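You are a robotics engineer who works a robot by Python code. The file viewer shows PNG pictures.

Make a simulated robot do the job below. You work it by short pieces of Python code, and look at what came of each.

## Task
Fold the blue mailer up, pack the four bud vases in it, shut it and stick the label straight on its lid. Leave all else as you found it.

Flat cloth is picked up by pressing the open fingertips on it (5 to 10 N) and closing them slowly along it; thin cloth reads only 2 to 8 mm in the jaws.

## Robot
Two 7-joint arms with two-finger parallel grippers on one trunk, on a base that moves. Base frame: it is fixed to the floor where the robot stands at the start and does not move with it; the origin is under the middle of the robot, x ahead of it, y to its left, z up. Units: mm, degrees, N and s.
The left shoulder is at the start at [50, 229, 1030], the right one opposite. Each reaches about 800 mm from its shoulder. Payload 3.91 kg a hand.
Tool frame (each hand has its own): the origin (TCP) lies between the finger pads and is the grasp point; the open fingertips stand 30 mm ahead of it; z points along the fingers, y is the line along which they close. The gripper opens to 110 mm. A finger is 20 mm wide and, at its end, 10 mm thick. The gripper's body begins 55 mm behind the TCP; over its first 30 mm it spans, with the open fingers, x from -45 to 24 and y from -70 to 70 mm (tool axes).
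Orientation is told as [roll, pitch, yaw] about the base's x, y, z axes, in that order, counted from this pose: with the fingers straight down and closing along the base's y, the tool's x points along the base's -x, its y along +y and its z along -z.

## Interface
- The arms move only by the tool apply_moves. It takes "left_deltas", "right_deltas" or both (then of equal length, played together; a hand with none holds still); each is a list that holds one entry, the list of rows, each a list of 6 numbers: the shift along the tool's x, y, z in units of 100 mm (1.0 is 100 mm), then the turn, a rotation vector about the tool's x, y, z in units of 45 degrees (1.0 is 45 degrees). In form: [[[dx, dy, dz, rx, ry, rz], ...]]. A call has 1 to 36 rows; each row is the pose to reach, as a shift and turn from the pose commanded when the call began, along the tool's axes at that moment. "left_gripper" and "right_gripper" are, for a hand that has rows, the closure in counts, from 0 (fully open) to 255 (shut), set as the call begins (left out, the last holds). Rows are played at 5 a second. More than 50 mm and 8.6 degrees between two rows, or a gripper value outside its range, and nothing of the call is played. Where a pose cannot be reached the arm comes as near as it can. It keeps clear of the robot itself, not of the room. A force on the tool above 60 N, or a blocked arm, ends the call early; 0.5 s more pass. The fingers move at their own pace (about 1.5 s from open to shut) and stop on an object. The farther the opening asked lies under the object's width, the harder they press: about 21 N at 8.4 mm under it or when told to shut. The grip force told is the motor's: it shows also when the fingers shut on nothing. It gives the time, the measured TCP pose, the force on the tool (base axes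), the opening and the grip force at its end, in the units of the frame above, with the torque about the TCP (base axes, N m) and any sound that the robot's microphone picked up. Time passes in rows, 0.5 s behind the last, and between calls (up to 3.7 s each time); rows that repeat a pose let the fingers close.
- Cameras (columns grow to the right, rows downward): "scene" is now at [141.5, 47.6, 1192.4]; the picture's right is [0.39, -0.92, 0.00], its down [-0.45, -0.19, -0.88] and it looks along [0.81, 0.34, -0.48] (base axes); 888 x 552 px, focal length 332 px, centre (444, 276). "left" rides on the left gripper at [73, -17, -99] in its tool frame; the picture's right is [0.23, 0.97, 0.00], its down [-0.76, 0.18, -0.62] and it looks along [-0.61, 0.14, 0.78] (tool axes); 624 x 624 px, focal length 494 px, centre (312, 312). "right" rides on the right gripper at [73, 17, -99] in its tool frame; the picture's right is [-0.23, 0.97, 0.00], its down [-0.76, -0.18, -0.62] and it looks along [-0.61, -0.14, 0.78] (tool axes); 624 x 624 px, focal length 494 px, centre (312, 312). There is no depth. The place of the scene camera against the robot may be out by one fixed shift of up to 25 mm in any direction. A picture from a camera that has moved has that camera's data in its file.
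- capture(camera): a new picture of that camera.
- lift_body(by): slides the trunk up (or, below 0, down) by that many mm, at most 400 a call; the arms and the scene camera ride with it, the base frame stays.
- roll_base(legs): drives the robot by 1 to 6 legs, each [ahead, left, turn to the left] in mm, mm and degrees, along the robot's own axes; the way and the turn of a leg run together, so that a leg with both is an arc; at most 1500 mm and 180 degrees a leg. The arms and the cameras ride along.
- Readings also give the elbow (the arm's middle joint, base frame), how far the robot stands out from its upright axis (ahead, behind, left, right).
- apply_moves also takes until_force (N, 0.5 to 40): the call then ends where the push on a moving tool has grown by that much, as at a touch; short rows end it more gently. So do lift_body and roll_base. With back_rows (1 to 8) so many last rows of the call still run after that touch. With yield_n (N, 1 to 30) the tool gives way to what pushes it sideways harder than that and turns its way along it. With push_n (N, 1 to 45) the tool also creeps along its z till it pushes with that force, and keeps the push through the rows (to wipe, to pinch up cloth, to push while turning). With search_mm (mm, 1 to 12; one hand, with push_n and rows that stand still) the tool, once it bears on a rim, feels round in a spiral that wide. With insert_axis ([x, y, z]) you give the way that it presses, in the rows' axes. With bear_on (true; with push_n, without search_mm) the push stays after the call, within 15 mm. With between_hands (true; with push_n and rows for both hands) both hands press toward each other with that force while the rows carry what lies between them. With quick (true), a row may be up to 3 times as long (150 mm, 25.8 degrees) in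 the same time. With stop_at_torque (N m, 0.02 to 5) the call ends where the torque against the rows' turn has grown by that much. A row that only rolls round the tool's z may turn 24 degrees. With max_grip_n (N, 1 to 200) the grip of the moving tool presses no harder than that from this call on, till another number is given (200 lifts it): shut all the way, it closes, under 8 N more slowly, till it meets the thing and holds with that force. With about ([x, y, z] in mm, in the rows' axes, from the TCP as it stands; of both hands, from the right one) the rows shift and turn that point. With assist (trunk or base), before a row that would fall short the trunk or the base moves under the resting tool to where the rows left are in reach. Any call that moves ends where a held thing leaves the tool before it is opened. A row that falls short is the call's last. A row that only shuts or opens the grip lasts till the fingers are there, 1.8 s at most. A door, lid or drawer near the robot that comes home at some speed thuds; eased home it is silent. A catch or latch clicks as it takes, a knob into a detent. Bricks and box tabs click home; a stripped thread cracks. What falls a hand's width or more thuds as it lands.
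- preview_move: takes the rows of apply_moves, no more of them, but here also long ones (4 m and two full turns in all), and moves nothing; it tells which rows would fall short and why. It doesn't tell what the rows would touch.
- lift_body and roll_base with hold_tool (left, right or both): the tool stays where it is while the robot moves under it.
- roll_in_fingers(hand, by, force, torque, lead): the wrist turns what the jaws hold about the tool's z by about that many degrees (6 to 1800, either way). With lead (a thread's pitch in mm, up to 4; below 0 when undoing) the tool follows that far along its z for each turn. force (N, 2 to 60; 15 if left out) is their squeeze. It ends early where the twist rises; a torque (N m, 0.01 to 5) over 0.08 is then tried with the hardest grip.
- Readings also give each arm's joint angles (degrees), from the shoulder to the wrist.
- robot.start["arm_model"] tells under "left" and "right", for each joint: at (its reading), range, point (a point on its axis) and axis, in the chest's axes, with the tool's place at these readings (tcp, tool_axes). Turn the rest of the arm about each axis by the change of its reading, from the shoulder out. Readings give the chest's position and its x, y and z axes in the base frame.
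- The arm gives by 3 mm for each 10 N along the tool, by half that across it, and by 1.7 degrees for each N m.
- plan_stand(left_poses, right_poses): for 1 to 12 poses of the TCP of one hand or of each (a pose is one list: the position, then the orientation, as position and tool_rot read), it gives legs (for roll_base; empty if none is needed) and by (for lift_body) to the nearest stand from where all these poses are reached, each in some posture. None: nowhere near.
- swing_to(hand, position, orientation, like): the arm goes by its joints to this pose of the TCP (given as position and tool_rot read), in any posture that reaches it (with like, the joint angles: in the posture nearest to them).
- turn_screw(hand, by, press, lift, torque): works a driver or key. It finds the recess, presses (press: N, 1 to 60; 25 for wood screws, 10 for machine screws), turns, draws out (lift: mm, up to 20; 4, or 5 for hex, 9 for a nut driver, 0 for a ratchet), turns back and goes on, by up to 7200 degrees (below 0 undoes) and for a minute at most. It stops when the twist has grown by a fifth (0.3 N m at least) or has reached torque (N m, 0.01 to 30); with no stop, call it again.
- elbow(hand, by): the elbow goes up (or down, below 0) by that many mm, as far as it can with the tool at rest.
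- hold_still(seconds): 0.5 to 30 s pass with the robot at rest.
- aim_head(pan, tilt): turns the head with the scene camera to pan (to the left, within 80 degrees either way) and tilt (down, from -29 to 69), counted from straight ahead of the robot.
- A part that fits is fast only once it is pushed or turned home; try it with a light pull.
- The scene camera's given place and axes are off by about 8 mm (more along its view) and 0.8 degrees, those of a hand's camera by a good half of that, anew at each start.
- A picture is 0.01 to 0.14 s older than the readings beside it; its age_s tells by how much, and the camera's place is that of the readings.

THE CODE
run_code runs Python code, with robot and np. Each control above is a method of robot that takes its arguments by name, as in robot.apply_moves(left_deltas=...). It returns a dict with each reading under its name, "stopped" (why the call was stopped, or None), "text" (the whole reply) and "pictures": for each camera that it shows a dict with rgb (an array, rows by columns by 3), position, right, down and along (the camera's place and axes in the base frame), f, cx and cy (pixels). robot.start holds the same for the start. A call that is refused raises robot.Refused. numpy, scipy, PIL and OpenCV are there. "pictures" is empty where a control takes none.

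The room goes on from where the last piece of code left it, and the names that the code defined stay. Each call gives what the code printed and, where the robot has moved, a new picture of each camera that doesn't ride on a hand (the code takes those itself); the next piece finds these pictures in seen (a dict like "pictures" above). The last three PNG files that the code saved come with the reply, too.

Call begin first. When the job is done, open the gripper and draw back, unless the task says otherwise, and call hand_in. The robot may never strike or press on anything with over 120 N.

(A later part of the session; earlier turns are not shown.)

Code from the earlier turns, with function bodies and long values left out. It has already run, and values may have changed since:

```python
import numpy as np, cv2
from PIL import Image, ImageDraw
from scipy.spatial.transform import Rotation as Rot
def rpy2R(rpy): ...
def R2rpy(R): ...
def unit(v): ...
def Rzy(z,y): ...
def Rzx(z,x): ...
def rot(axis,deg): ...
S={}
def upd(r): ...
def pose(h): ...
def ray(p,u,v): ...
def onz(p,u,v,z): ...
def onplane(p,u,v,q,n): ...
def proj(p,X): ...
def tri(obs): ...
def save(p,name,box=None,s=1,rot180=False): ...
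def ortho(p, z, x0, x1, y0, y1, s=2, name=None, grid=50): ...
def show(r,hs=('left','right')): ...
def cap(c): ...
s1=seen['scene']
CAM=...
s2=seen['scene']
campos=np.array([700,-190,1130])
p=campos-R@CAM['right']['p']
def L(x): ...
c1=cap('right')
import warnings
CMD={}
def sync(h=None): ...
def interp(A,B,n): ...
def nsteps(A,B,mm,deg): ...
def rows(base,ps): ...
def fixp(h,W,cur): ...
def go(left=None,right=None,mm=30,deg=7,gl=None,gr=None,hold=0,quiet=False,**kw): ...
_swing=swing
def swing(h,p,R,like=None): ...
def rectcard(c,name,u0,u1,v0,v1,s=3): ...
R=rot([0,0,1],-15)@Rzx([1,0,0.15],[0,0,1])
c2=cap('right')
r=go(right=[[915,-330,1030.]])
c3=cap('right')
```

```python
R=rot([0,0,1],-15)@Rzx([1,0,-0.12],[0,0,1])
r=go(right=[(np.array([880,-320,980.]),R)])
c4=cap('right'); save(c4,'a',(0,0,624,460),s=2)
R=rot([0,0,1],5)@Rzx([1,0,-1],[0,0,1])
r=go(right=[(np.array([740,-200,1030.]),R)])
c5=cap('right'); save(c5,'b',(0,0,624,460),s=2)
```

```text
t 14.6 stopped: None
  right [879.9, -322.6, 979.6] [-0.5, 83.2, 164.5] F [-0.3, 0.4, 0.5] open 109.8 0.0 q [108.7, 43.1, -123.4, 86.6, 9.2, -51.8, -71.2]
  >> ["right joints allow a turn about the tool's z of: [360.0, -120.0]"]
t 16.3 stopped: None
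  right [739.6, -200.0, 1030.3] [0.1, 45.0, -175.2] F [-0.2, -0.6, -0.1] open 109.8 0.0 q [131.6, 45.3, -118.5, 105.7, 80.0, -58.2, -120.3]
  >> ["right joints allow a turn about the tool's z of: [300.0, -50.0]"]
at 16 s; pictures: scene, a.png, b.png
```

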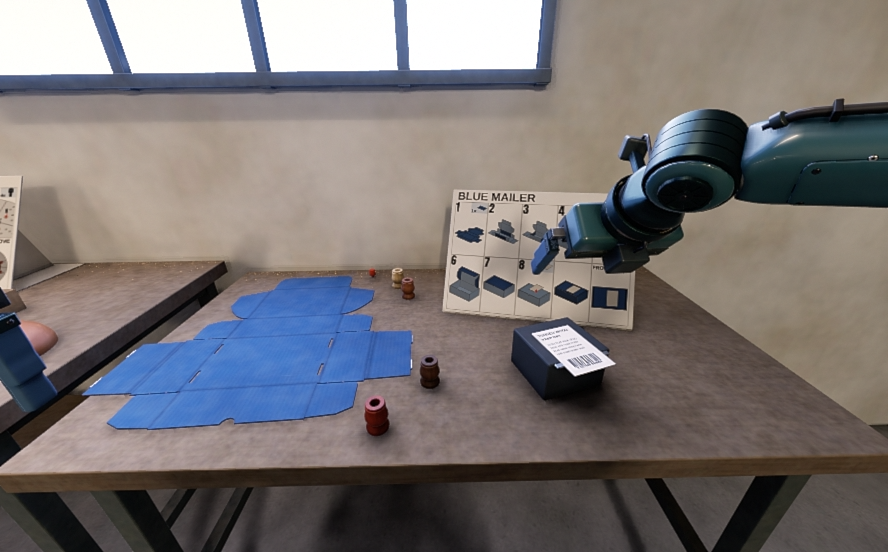

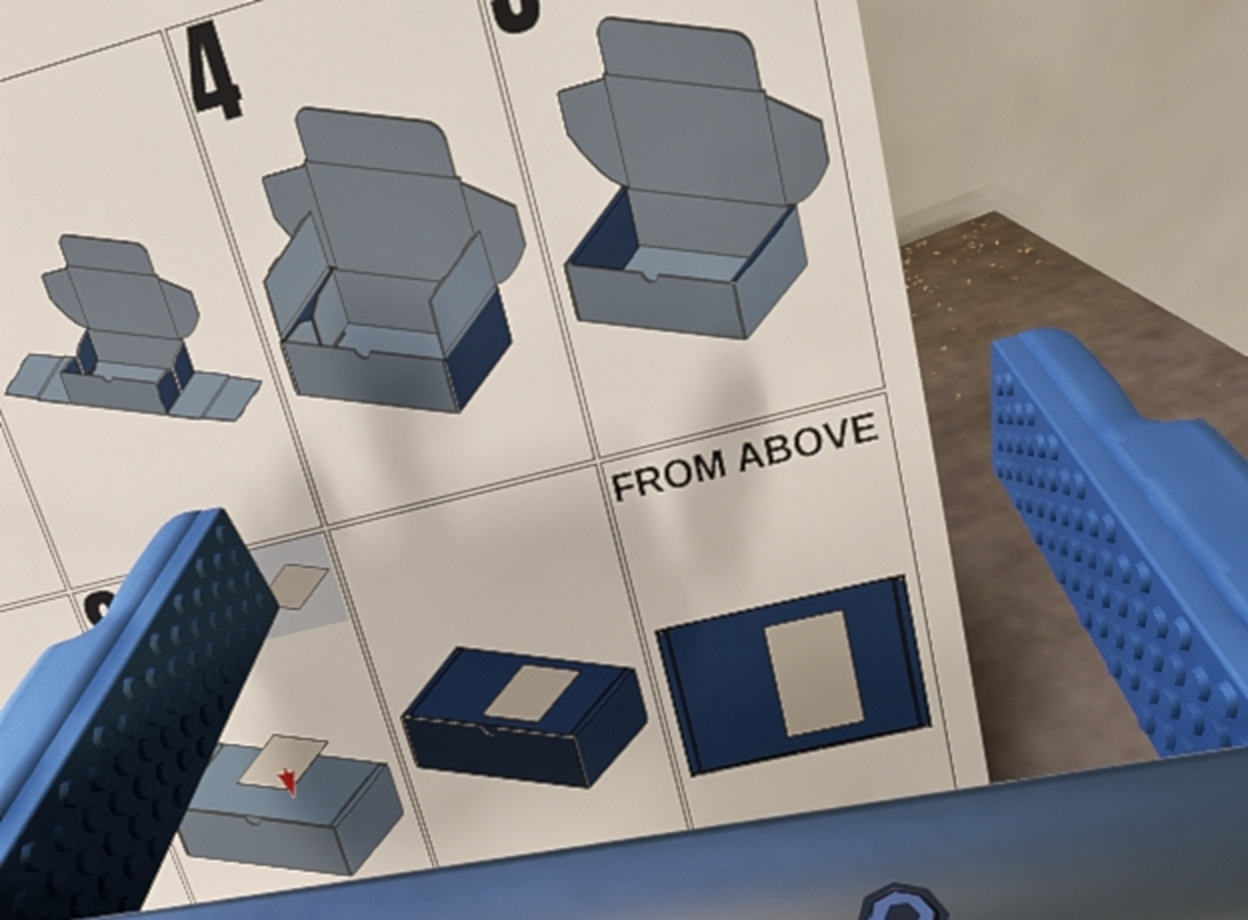

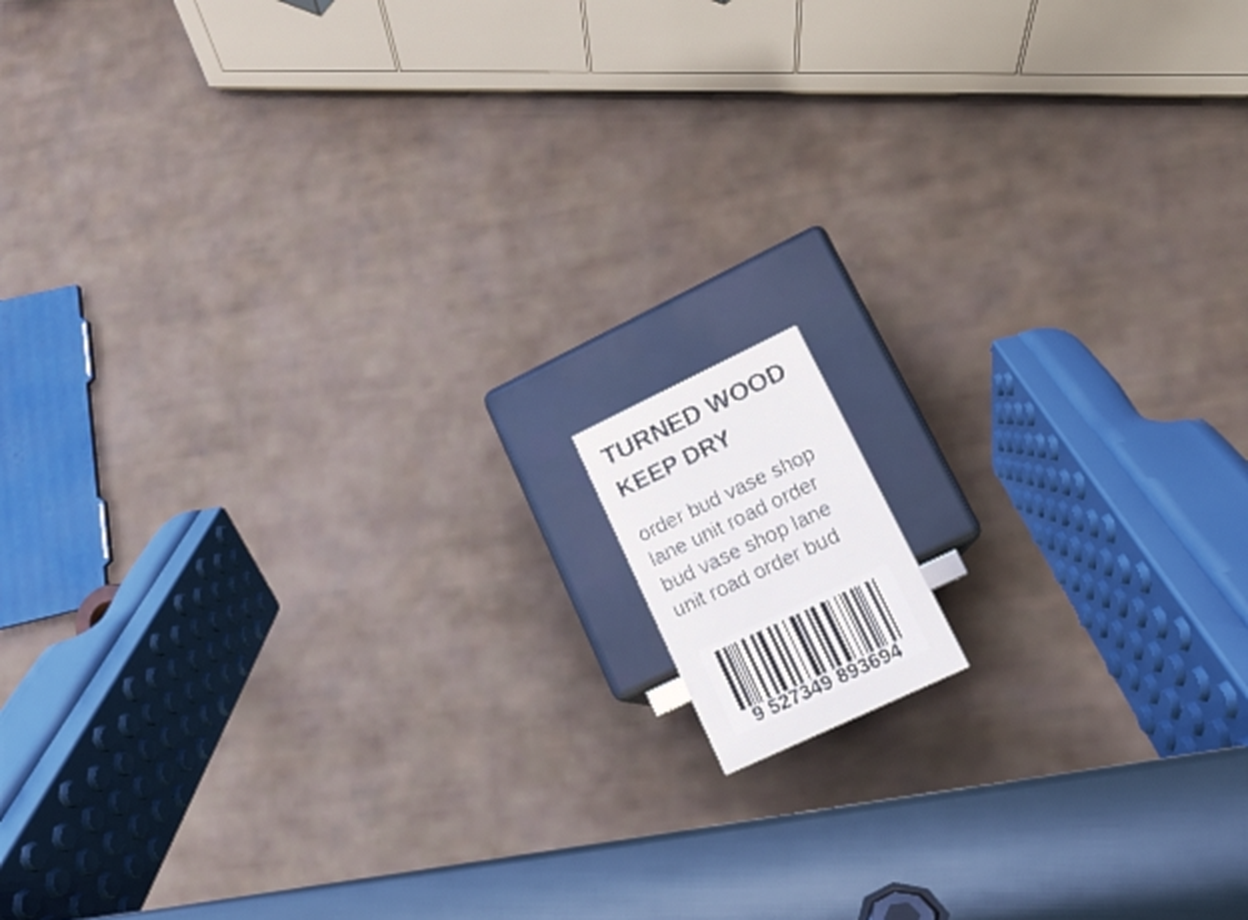

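```python
go(right=[[620,-230,1060.]])
r=upd(robot.roll_base(legs=[[70,300,0]])); sync(); print(r['text'])
r=upd(robot.lift_body(by=150)); sync()
r=upd(robot.aim_head(pan=0,tilt=50)); sync()
```

```text
t 17.8 stopped: None
  right [618.2, -230.4, 1059.9] [0.0, 45.3, -175.3] F [-0.4, -0.7, 0.0] open 109.8 0.1 q [144.8, 62.4, -115.3, 127.8, 84.7, -71.1, -118.4]
  >> ["right joints allow a turn about the tool's z of: [290.0, -50.0]"]
clock: 21.1
left_position: [608.5, 697.6, 1011.3]
left_tool_rot: [0.0, 0.0, -0.1]
left_force: [0.7, 0.2, 0.8]
left_ft_torque: [-0.01, 0.0, 0.01]
left_opening: 110.3
left_grasp_force: 0.0
left_joint angles: [-5.9, 115.1, 20.8, 107.7, 118.1, -94.9, 24.8]
left_elbow: [327.7, 804.6, 1164.6]
right_position: [687.9, 67.5, 1061.5]
right_tool_rot: [0.1, 45.0, -175.2]
right_force: [-0.5, -0.1, -0.7]
right_ft_torque: [-0.01, 0.02, -0.01]
right_opening: 109.8
right_grasp_force: 0.1
right_joint angles: [144.8, 62.2, -115.3, 127.7, 84.9, -71.1, -118.4]
right_elbow: [393.6, -195.6, 1159.2]
trunk travel left (down, up): [-251.0, 252.0]
robot x, y, heading: [251.8, 300.9, -0.0]
stands out: [474.0, 295.0, 578.0, 561.0]
chest position: [247.7, 298.0, 1030.3]
chest axes: [[1.0, 0.0, 0.0002], [0.0, 1.0, 0.0002], [-0.0002, -0.0002, 1.0]]
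head pan, tilt: [0.1, 25.1]
at 25 s; pictures: scene
```

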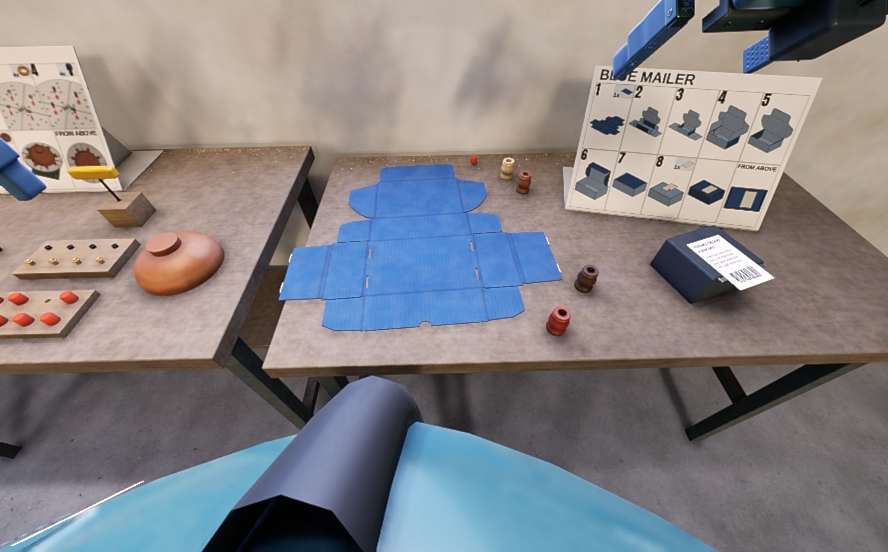

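```python
s3=seen['scene']
Rv=Rzx([1,0,-0.9],[0,0,1])
views=[]
for p in [[720,170,1060],[720,330,1060],[720,480,1060],[920,330,1060]]:
    go(right=[(np.array(p,float),Rv)],hold=2)
    views.append(cap('right'))
im=np.hstack([np.vstack([views[0]['rgb'][:460],views[1]['rgb'][:460]]),np.vstack([views[2]['rgb'][:460],views[3]['rgb'][:460]])])
Image.fromarray(im).save('a.png')
```

```text
t 26.8 stopped: None
  right [721.1, 170.6, 1060.4] [0.0, 48.3, -179.9] F [0.2, 0.5, 0.0] open 109.8 0.1 q [120.9, 36.8, -121.0, 129.0, 50.8, -69.4, -76.5]
  >> ["right joints allow a turn about the tool's z of: [340.0, -110.0]"]
t 28.6 stopped: None
  right [719.7, 332.0, 1060.3] [0.0, 48.3, -180.0] F [0.2, 0.0, 1.4] open 109.8 0.0 q [115.1, 6.2, -111.6, 109.9, 59.4, -77.0, -68.3]
  >> ["right joints allow a turn about the tool's z of: [320.0, -120.0]"]
t 30.2 stopped: None
  right [722.0, 481.1, 1061.0] [0.1, 48.3, -179.9] F [-0.2, 0.0, 0.3] open 109.8 0.0 q [110.4, -19.7, -107.1, 78.6, 65.3, -78.7, -75.3]
  >> ["right joints allow a turn about the tool's z of: [280.0, -90.0]"]
t 32.6 stopped: None
  right [921.4, 331.9, 1060.3] [-0.1, 48.1, -179.8] F [-0.2, -0.2, 1.1] open 109.8 0.0 q [103.3, -1.4, -112.7, 60.3, 65.7, -56.7, -103.8]
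  >> ["right joints allow a turn about the tool's z of: [320.0, -70.0]"]
at 33 s; pictures: scene, a.png
```

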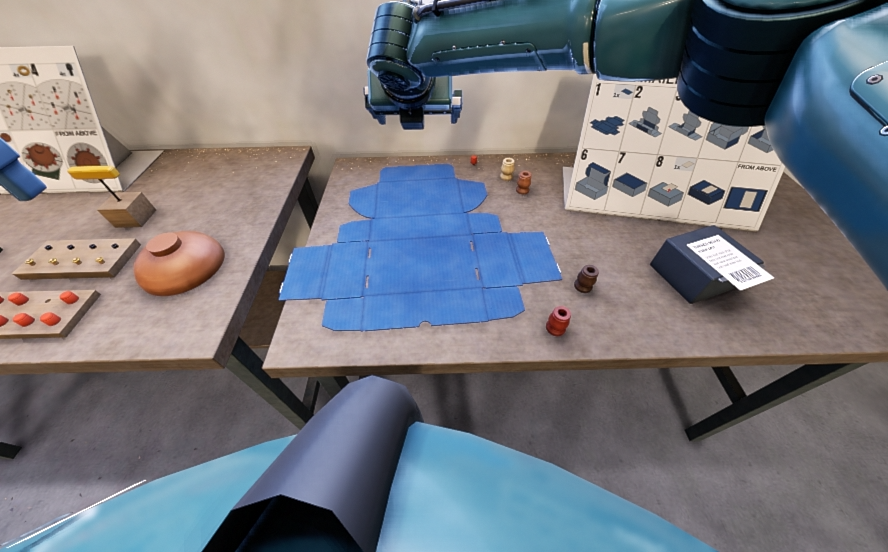

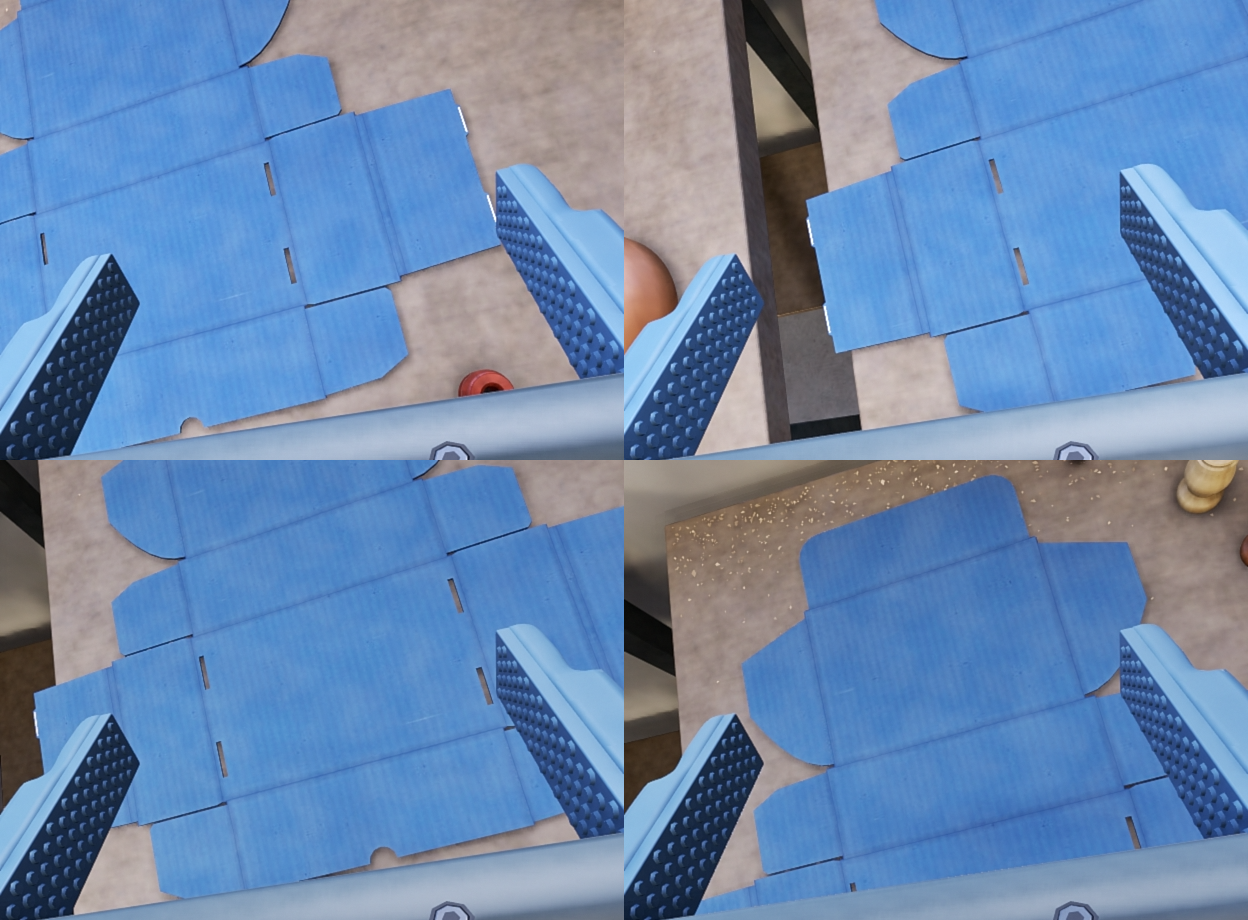

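```python
v=views
print('slot BR',tri([(v[0],270,179),(v[1],455.5,596-460),(v[3],1132-624,832-460)]))
print('slot FR',tri([(v[0],291,265),(v[1],485,686-460)]))
print('slot BL',tri([(v[0],44,249),(v[1],204,672-460),(v[2],996-624,176)]))
print('slot FL',tri([(v[1],223,759-460),(v[2],1021-624,266)]))
print('notch',tri([(v[0],190,418),(v[1],383,847-460)]))
print('left tip',tri([(v[1],34,692-460),(v[2],806-624,200)]))
print('left lid flap',tri([(v[1],101,480-460),(v[3],741-624,664-460)]))
ortho(v[1],790,660,1060,40,640,s=2.2,name='a')
ortho(v[3],790,880,1280,40,640,s=2.2,name='b')
ortho(v[0],790,660,1060,-50,550,s=2.2,name='c')
```

```text
slot BR (array([893.3, 231.1, 780.4]), [1.2, 1.6, 1.0])
slot FR (array([811.2, 224.3, 782.5]), [1.4, 1.4])
slot BL (array([873.9, 455. , 781.9]), [0.3, 1.2, 1.0])
slot FL (array([792.8, 448.1, 780.9]), [1.2, 1.2])
notch (array([698.1, 326.1, 787. ]), [1.2, 1.2])
left tip (array([891.9, 626.3, 778.9]), [0.7, 0.7])
left lid flap (array([1103.4,  542.3,  772.9]), [0.3, 0.3])
at 33 s; pictures: a.png, b.png, c.png
```

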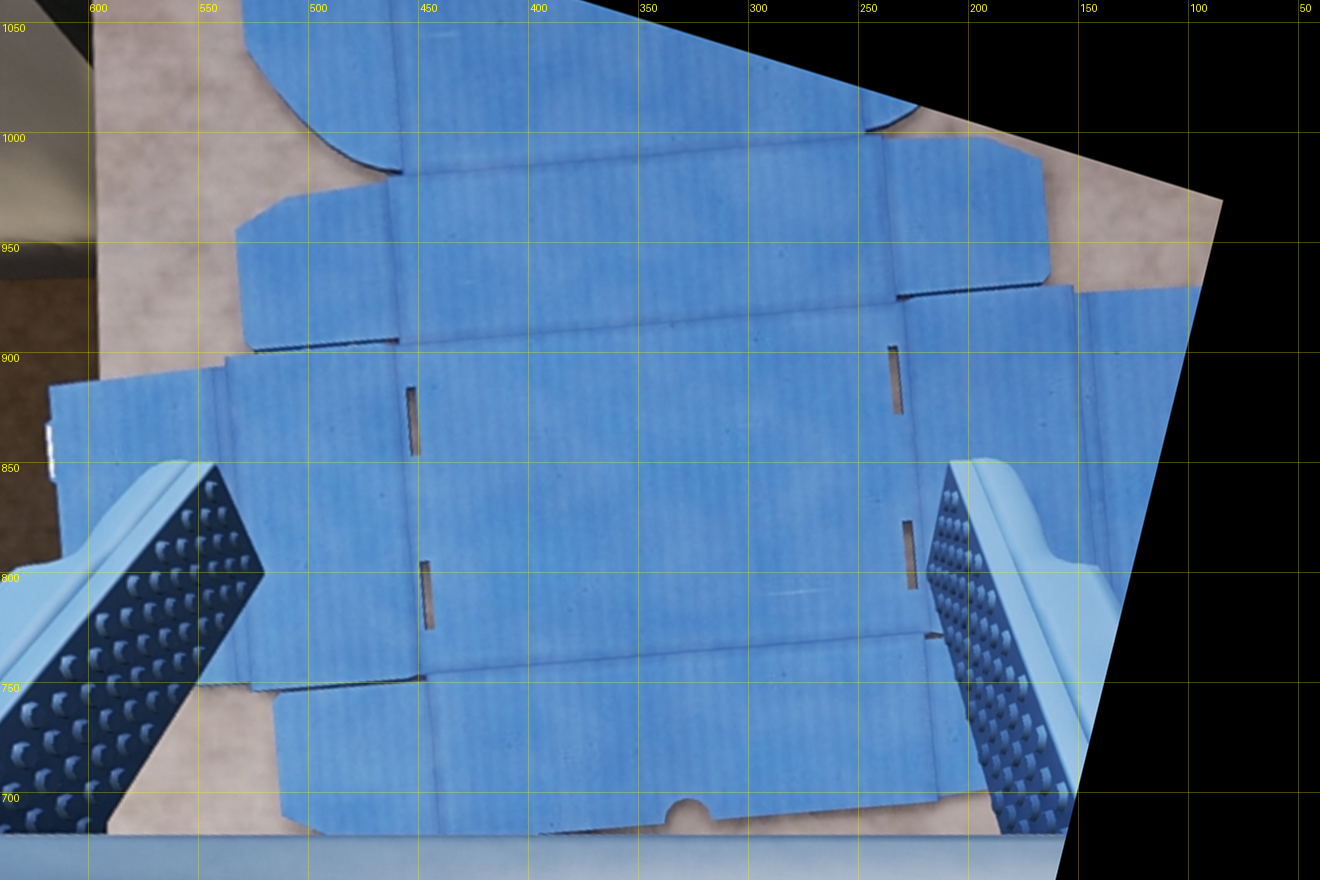

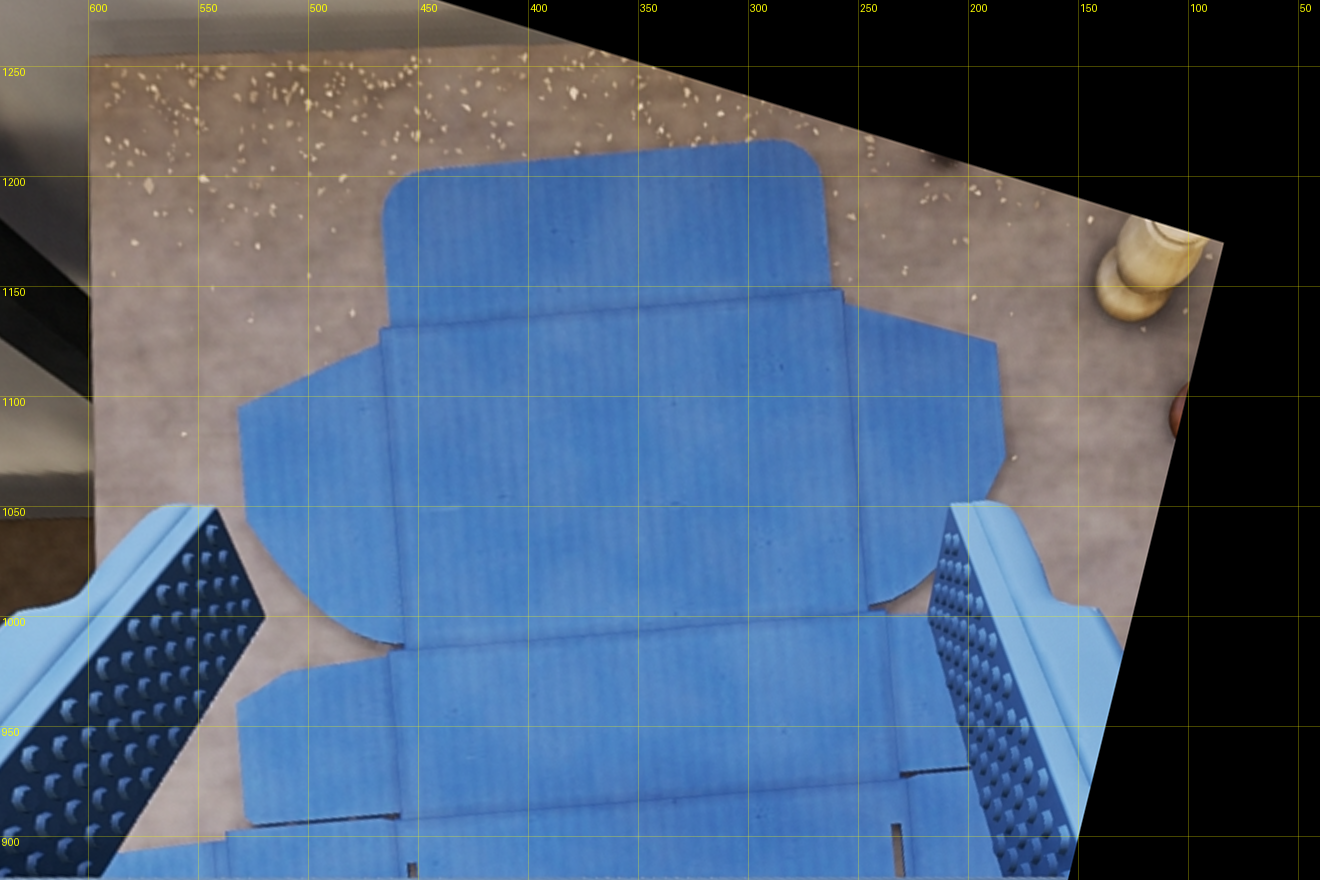

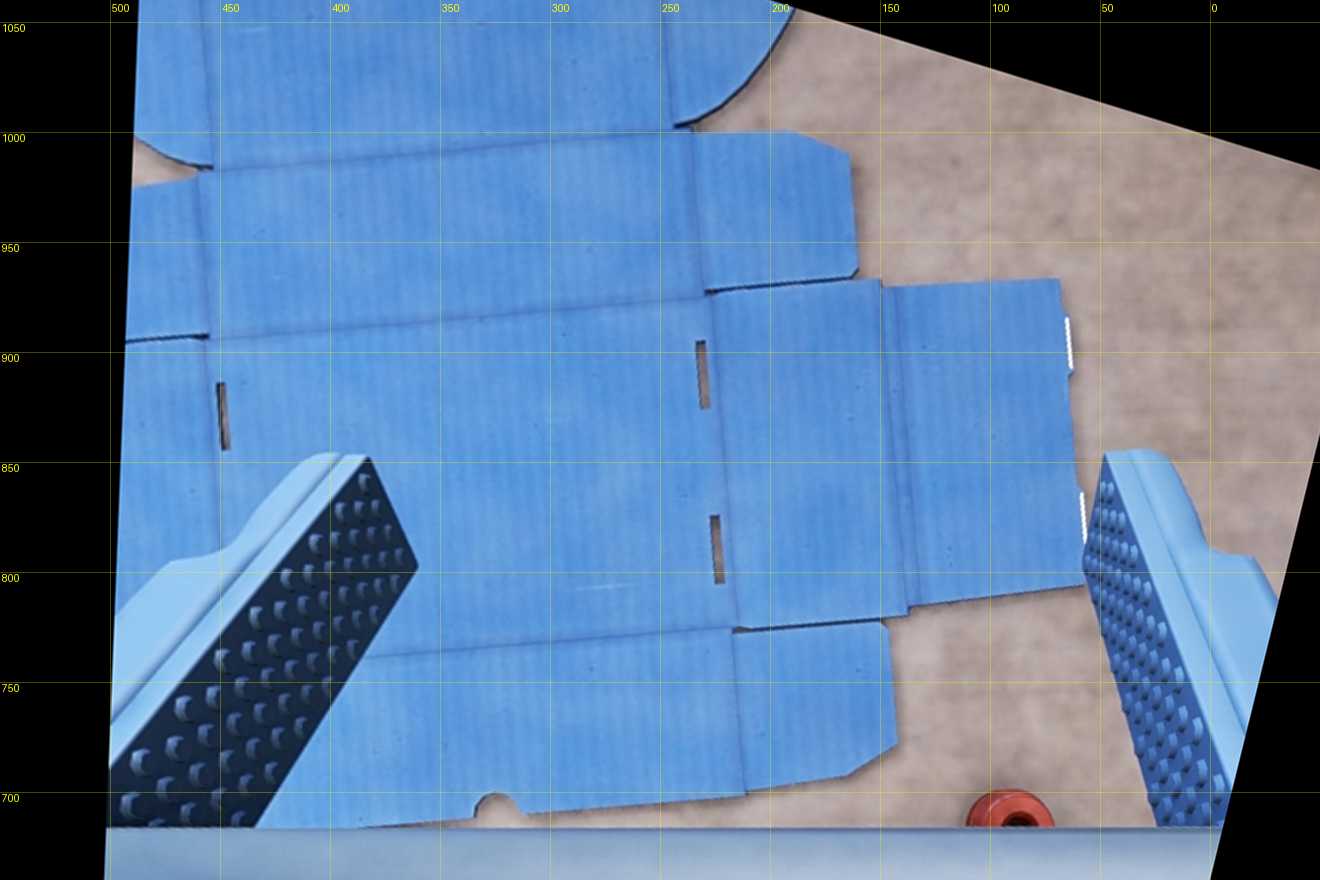

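```python
def Rt(yaw,tilt,flip=False):
    """fingers heading yaw (deg), tilt = deg from straight down; camera on top/far side unless flip"""
    z=np.array([np.sin(np.radians(tilt)),0,-np.cos(np.radians(tilt))]); x=np.array([np.cos(np.radians(tilt)),0,np.sin(np.radians(tilt))])
    R=Rzx(z,-x if flip else x); return rot([0,0,1],yaw)@R
def capT(h):
    r=robot.capture(camera=h); p=r['pictures'][h]; p['tool']=pose(h); p['hand']=h; return p
def lookpose(h,R,target,dist,up=14):
    a=R@CAM[h]['a']; d=R@CAM[h]['d']
    dirn=unit(a-np.tan(np.radians(up))*d)
    c=np.array(target)-dirn*dist
    return c-R@CAM[h]['p'],R
def prev(h,W,mm=200,deg=30):
    W=fixp(h,W,CMD[h]); cur=CMD[h]; P=[]
    for w in W: P+=interp(cur,w,nsteps(cur,w,mm,deg)); cur=w
    r=robot.preview_move(**{h+'_deltas':[rows(CMD[h],P)]}); print(r['text']); return r
calR=[]
C0=[843,340,781]
for yaw,tilt,dist in [(0,50,330),(35,45,330),(70,40,340),(90,60,340),(45,75,340),(10,80,330),(20,20,340),(60,15,350)]:
    P=lookpose('right',Rt(yaw,tilt),C0,dist); print(yaw,tilt,P[0])
    go(right=[P],hold=3,mm=40,deg=8,quiet=True); calR.append(capT('right'))
im=np.vstack([np.hstack([c['rgb'][:440] for c in calR[i:i+4]]) for i in (0,4)])
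Image.fromarray(im).resize((1872,660)).save('a.png')
```

```text
0 50 [727.7 326.2 956.7]
  >> ["right joints allow a turn about the tool's z of: [310.0, -130.0]"]
35 45 [769.4 271.6 966.1]
  >> ["right joints allow a turn about the tool's z of: [360.0, -110.0]"]
70 40 [827.5 254.4 983.6]
  >> ['right hand out of reach, approached as far as the arm can: row 3 (row 3: joint 3 at its end (1 is at the shoulder); short by 10.0 mm and 5.0 degrees)', "right joints allow a turn about the tool's z of: [340.0, -40.0]"]
  !! err right [-29.9  10.2  -8.4] 19.6
90 60 [857.8 190.1 942. ]
  >> ["right joints allow a turn about the tool's z of: [310.0, -110.0]"]
  !! err right [-52.3   5.4 -12.2] 19.4
45 75 [721.6 197.7 897.8]
  >> ["right joints allow a turn about the tool's z of: [60.0, -130.0]"]
  !! err right [-40.9  52.9 -13.5] 19.6
10 80 [660.6 293.8 875.5]
  >> ["right joints allow a turn about the tool's z of: [0.0, -140.0]"]
  !! err right [ -5.1  67.4 -10.1] 19.3
20 20 [ 837.4  322.3 1000.7]
  >> ["right joints allow a turn about the tool's z of: [60.0, -50.0]"]
  !! err right [-10.6   2.3  -5.3] 19.6
60 15 [ 861.3  340.3 1010.7]
  >> ["right joints allow a turn about the tool's z of: [360.0, 0.0]"]
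  !! err right [-6.1 -6.9 -4.9] 19.6
at 49 s; pictures: scene, a.png
```

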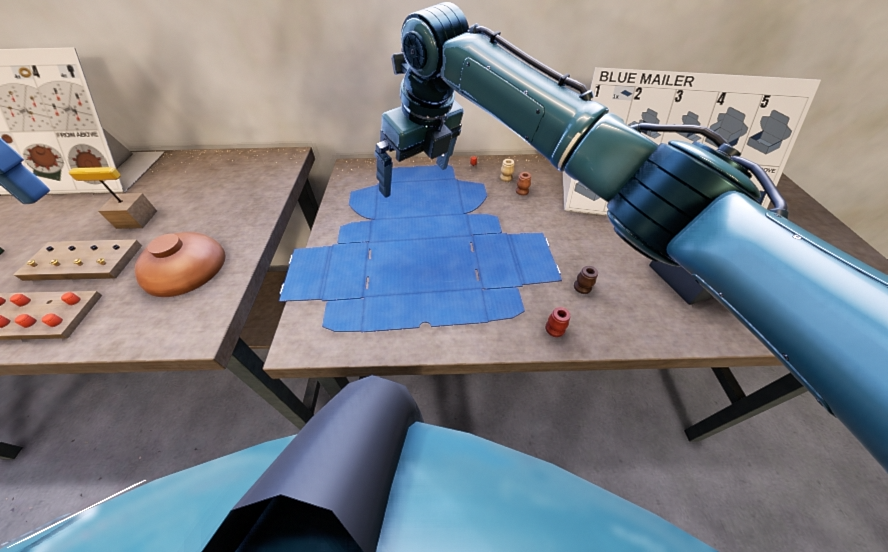

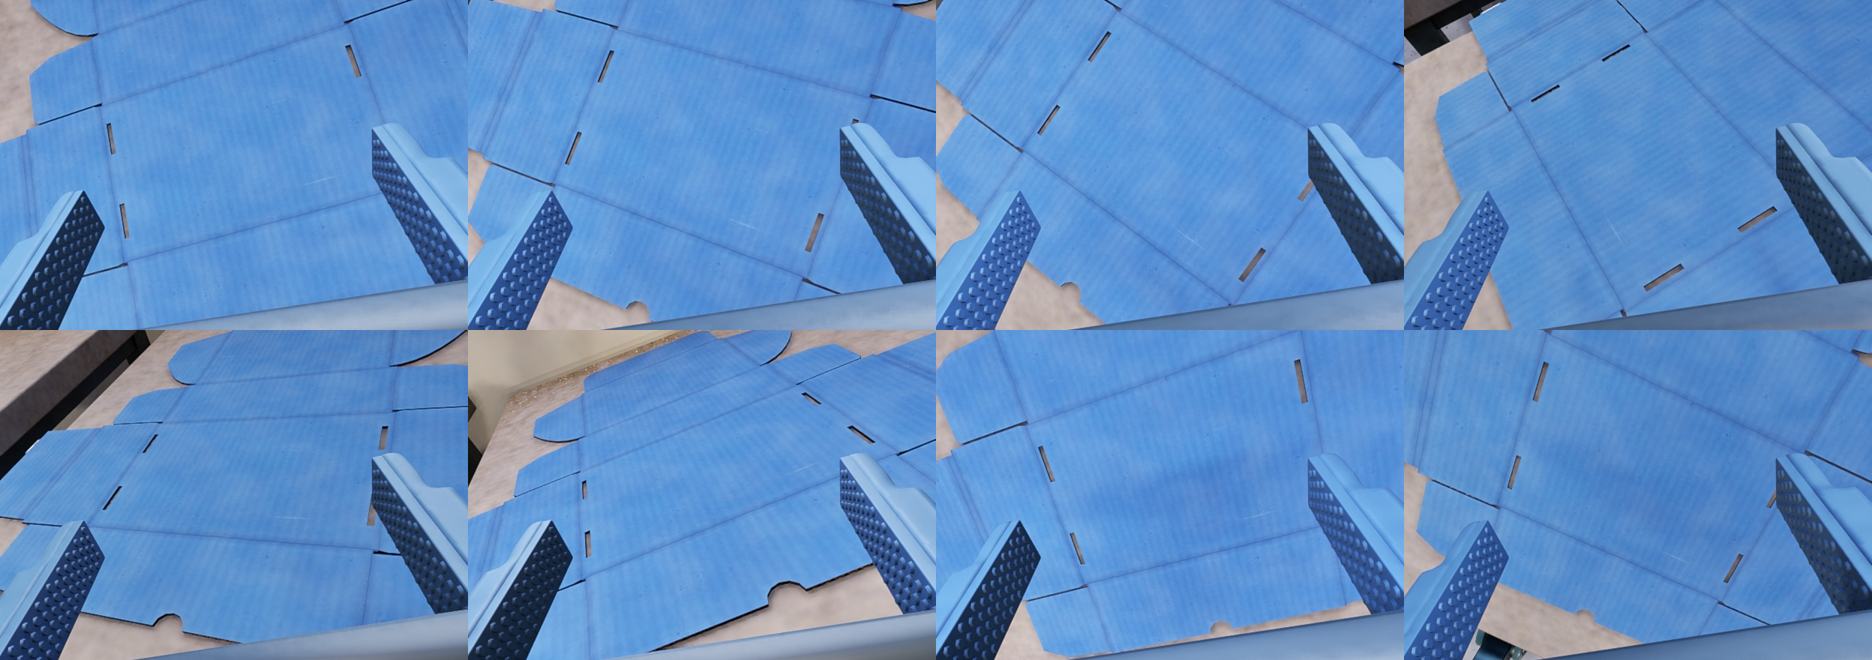

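```python
sync()
class Short(Exception): pass
def go(left=None,right=None,mm=30,deg=7,gl=None,gr=None,hold=0,quiet=False,check=True,**kw):
    W={h:w for h,w in (('left',left),('right',right)) if w is not None}
    W={h:fixp(h,w,CMD[h]) for h,w in W.items()}
    n=len(next(iter(W.values()))); P={h:[] for h in W}; cur={h:CMD[h] for h in W}
    for i in range(n):
        k=max(nsteps(cur[h],W[h][i],mm,deg) for h in W)
        for h in W: P[h]+=interp(cur[h],W[h][i],k); cur[h]=W[h][i]
    for h in W: P[h]+=[P[h][-1]]*hold
    N=len(next(iter(P.values()))); i=0
    while i<N:
        j=min(N,i+36)
        while any(np.degrees(Rot.from_matrix(CMD[h][1].T@P[h][k][1]).magnitude())>165 for h in W for k in range(i,j)): j-=1
        a={h+'_deltas':[rows(CMD[h],P[h][i:j])] for h in W}
        if check:
            t=robot.preview_move(**a)['text']; S['prev']=t
            if 'short' in t or 'out of reach' in t: raise Short(t)
        a.update(kw)
        if gl is not None and 'left' in W: a['left_gripper']=int(gl)
        if gr is not None and 'right' in W: a['right_gripper']=int(gr)
        r=upd(robot.apply_moves(**a))
        for h in W: CMD[h]=P[h][j-1]
        extra=[l for l in r['text'].split('\n') if not any(l.startswith(s) for s in ('clock','left_','right_','trunk travel','robot x','stands out','chest','head pan','left joints allow','right joints allow'))]
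        if extra: print('  >>',extra)
        if r['stopped'] or 'out of reach' in r['text'] or 'push_n' in kw or 'yield_n' in kw:
            for h in W: sync(h)
            if 'out of reach' in r['text']: show(r,list(W)); raise Short(r['text'])
            if r['stopped']: break
        i=j
    if not quiet: show(r,list(W))
    for h in W:
        e=np.linalg.norm(pose(h)[0]-CMD[h][0]); ea=np.degrees(Rot.from_matrix(pose(h)[1].T@CMD[h][1]).magnitude())
        if e>3 or ea>2: print('  !! err',h,pose(h)[0]-CMD[h][0],round(ea,1))
    return r
_=prev('right',[(np.array([700,0,1080.]),Rt(20,35))])
_=prev('right',[(np.array([1700,0,1080.]),Rt(20,35))])
```

```text
every row is in reach
right hand would fall short: row 1, 2, 3, 4, 5 (row 1: joint 7 at its end (1 is at the shoulder); short by 164.0 mm and 5.0 degrees; no clear posture reaches the last pose from here; with assist the robot looks for a place from which the rows are in reach)
at 49 s; pictures: scene
```

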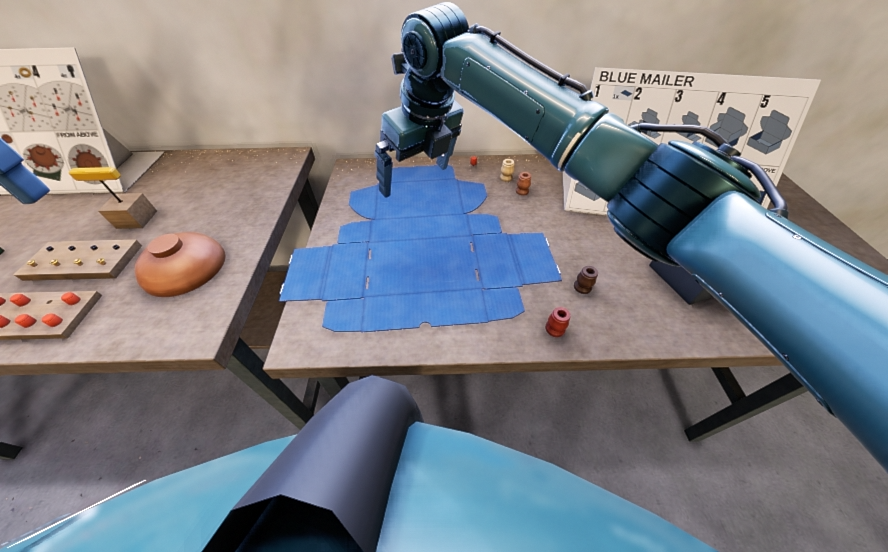

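```python
from scipy.optimize import least_squares
AM=robot.start['arm_model']
def fk(h,q,chest=None,full=False):
    m=AM[h]; R=np.eye(3); t=np.zeros(3); pts=[]
    for i in range(7):
        a=np.array(m['axis'][i]); c=np.array(m['point'][i]); pts.append(R@c+t)
        Ri=rot(a,q[i]-m['at'][i]); t=t+R@(c-Ri@c); R=R@Ri
    p=R@np.array(m['tcp'])+t; Rr=R@np.array(m['tool_axes']).T
    if chest is None: chest=(np.array(S['chest position']),np.array(S['chest axes']).T)
    p=chest[0]+chest[1]@p; Rr=chest[1]@Rr
    if full: return p,Rr,[chest[0]+chest[1]@x for x in pts]
    return p,Rr
def ik(h,p,R,q0,chest=None,w=0.02):
    rg=np.array(AM[h]['range']); mid=rg.mean(1); half=(rg[:,1]-rg[:,0])/2
    def f(q):
        pp,RR=fk(h,q,chest)
        return np.r_[pp-p,200*Rot.from_matrix(RR@R.T).as_rotvec(),w*50*((q-mid)/half)**3]
    s=least_squares(f,np.clip(q0,rg[:,0]+2,rg[:,1]-2),bounds=(rg[:,0]+1,rg[:,1]-1),max_nfev=60)
    return s.x,np.linalg.norm(s.fun[:6]),np.min(np.minimum(s.x-rg[:,0],rg[:,1]-s.x))
def iks(h,p,R,chest=None,n=14,pr=True):
    rg=np.array(AM[h]['range']); out=[]; rs=np.random.RandomState(0)
    for i in range(n):
        q,e,m=ik(h,np.array(p,float),R,rs.uniform(rg[:,0],rg[:,1])*0.8,chest)
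        if e<2 and not any(np.abs(q-o[0]).max()<25 for o in out): out.append((q,m,fk(h,q,chest,True)[2][3]))
    out.sort(key=lambda o:-o[1])
    if pr:
        for q,m,el in out: print('  ',h,np.round(q),'margin',round(m),'elbow',np.round(el))
    return out
for h in ('left','right'): print(fk(h,S[h+'_joint angles'])[0],pose(h)[0],S[h+'_joint angles'])
go(right=[(np.array([700,0,1080.]),Rt(20,35))])
P=lookpose('left',Rt(-20,45),C0,340); print(P[0]); o=iks('left',*P)
o=iks('right',*CMD['right'])
```

```text
[ 608.2  697.  1161.7] [ 608.   696.3 1161.2] [-5.8, 114.8, 20.4, 108.0, 117.8, -94.6, 25.0]
[ 854.9  333.3 1006.7] [ 855.2  333.4 1005.8] [76.6, -0.2, -61.4, 54.9, 59.6, -86.5, -172.8]
t 52.0 stopped: None
  right [698.9, 0.2, 1080.9] [0.0, 35.1, -159.8] F [0.0, 0.2, -0.2] open 109.8 0.1 q [53.9, 74.0, -37.2, 123.7, 77.2, -78.0, -155.6]
[751.4 389.5 975.3]
   left [  76.   42.  -87.  118.   38.  -66. -115.] margin 26 elbow [ 533.  722. 1119.]
   left [  47.   34.  -54.  118.   30.  -80. -136.] margin 26 elbow [ 501.  689. 1006.]
   left [  77.   42.  -88.  118. -142.   65.   66.] margin 22 elbow [ 534.  722. 1122.]
   left [  47.   34.  -54.  118. -150.   80.   44.] margin 14 elbow [ 500.  688. 1005.]
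   left [ 19. -12. -11. 118.  -1. -94. 170.] margin 2 elbow [413. 460. 898.]
   right [  66.   77.  -51.  123. -101.   74.   25.] margin 21 elbow [ 380. -228. 1154.]
   right [-20. 113.  21. 123. -87.  45.  28.] margin 21 elbow [ 359. -211. 1293.]
   right [ -22.  112.   24.  123.   91.  -47. -152.] margin 20 elbow [ 360. -215. 1284.]
   right [  84.   79.  -72.  123.   81.  -69. -154.] margin 18 elbow [ 375. -230. 1176.]
   right [150. -17. 145. 123. -90. -50.  70.] margin 2 elbow [ 463.  151. 1428.]
at 52 s; pictures: scene
```

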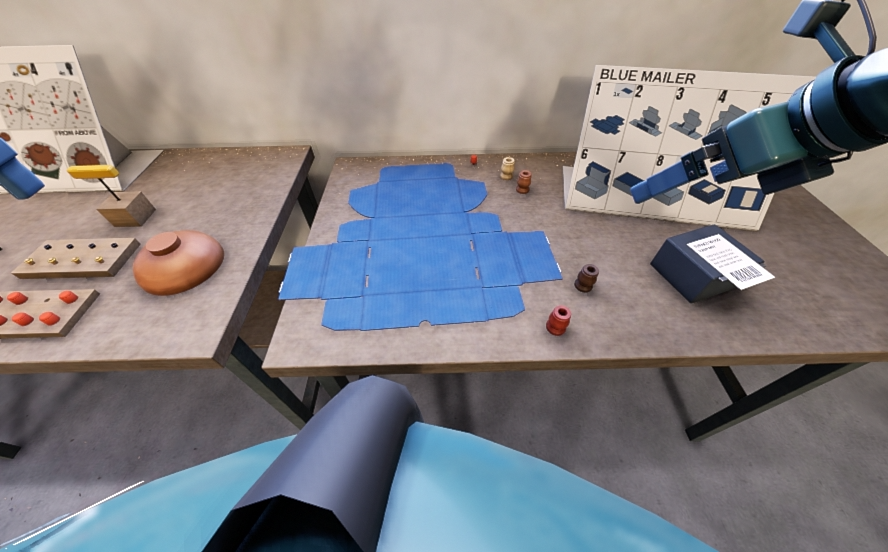

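```python
swing('right',[680,0,1130],Rt(20,35),like=[66,77,-51,123,-101,74,25])
o=iks('left',[680,600,1130],Rt(-20,35))
swing('left',[680,600,1130],Rt(-20,35),like=[70,75,-55,123,-101,74,25])
calL=[]
for yaw,tilt,dist in [(-20,45,340),(-55,40,340),(-85,55,340),(-45,75,350),(0,60,340),(-20,20,350),(-70,15,350),(20,30,350)]:
    P=lookpose('left',Rt(yaw,tilt),C0,dist); print(yaw,tilt,P[0])
    try:
        go(left=[P],hold=3,mm=40,deg=8); calL.append(capT('left'))
    except Short as e: print(e)
while len(calL)<8: calL.append(calL[-1])
im=np.vstack([np.hstack([c['rgb'][:440] for c in calL[i:i+4]]) for i in (0,4)])
Image.fromarray(im).resize((1872,660)).save('a.png')
```

```text
t 56.5 stopped: None
  right [680.1, -0.1, 1130.1] [-0.2, 35.0, -160.3] F [0.4, 0.4, -0.7] open 109.8 0.1 q [74.0, 77.8, -49.5, 124.7, -93.9, 80.9, 26.4]
   left [-10. 111.  22. 124. -80.  55.  24.] margin 20 elbow [ 335.  815. 1290.]
   left [ 64.  76. -38. 124. -95.  84.  26.] margin 20 elbow [ 384.  825. 1153.]
   left [ 94.  80. -71. 124. -92.  76.  26.] margin 20 elbow [ 368.  830. 1188.]
   left [  84.   79.  -61.  124.   87.  -78. -154.] margin 18 elbow [ 372.  829. 1179.]
   left [ -16.  107.   30.  124.   97.  -59. -155.] margin 17 elbow [ 340.  821. 1270.]
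   left [ 157.  -20.  141.  124. -100.  -54.   78.] margin 3 elbow [ 425.  433. 1444.]
t 61.7 stopped: None
  left [679.9, 600.3, 1129.1] [-0.1, 34.9, 160.0] F [0.2, -0.5, -0.3] open 110.3 0.1 q [67.4, 77.3, -43.5, 125.0, -95.3, 81.4, 25.9]
-20 45 [751.4 389.5 975.3]
t 63.8 stopped: None
  left [752.6, 389.1, 976.2] [0.3, 44.8, 160.3] F [-0.1, 0.1, -0.5] open 110.3 0.0 q [55.9, 38.6, -65.3, 117.9, -147.2, 74.4, 51.9]
-55 40 [806.3 418.9 983.6]
t 65.5 stopped: None
  left [805.9, 418.9, 983.5] [-0.1, 40.1, 125.1] F [-0.3, -0.2, -0.4] open 110.3 0.1 q [64.1, 42.2, -63.8, 95.0, -102.3, 59.7, -9.2]
-85 55 [846.4 476.  954.5]
t 67.2 stopped: None
  left [845.7, 475.2, 953.9] [-0.3, 55.0, 95.0] F [0.0, 0.1, -0.4] open 110.3 0.1 q [60.6, 33.7, -52.5, 56.3, -68.0, 75.5, -77.2]
-45 75 [717.2 488.7 904.1]
t 69.2 stopped: None
  left [717.3, 488.7, 904.5] [0.3, 75.1, 135.4] F [0.0, 0.9, -0.5] open 110.3 0.2 q [13.5, 60.0, -42.4, 110.5, -68.8, 6.6, -59.8]
0 60 [693.2 355.2 942.1]
t 71.6 stopped: None
  left [691.8, 355.9, 940.4] [0.5, 60.1, -179.5] F [-0.1, 0.8, -0.1] open 110.3 0.1 q [56.9, 27.9, -89.7, 123.4, -3.0, -95.4, -90.3]
-20 20 [ 838.6  358.8 1010.6]
t 73.4 stopped: None
  left [838.2, 358.2, 1011.4] [0.2, 20.0, 159.9] F [0.3, 0.6, 0.4] open 110.3 0.2 q [78.7, 19.1, -71.4, 77.2, 65.0, -85.1, -146.0]
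-70 15 [ 861.5  336.6 1010.6]
left hand would fall short: row 4, 5, 6, 7, 8, 9, 10 (row 4: joint 7 at its end (1 is at the shoulder); short by 4.0 mm and 6.0 degrees; another posture of the arm reaches the last pose; with assist the robot looks for a place from which the rows are in reach)
20 30 [ 790.3  338.  1005.3]
t 75.3 stopped: None
  left [790.9, 337.9, 1004.9] [0.1, 30.0, -160.1] F [0.8, 0.2, -0.9] open 110.3 0.0 q [76.5, 13.8, -75.7, 89.8, 46.0, -100.6, -92.8]
at 75 s; pictures: scene, a.png
```

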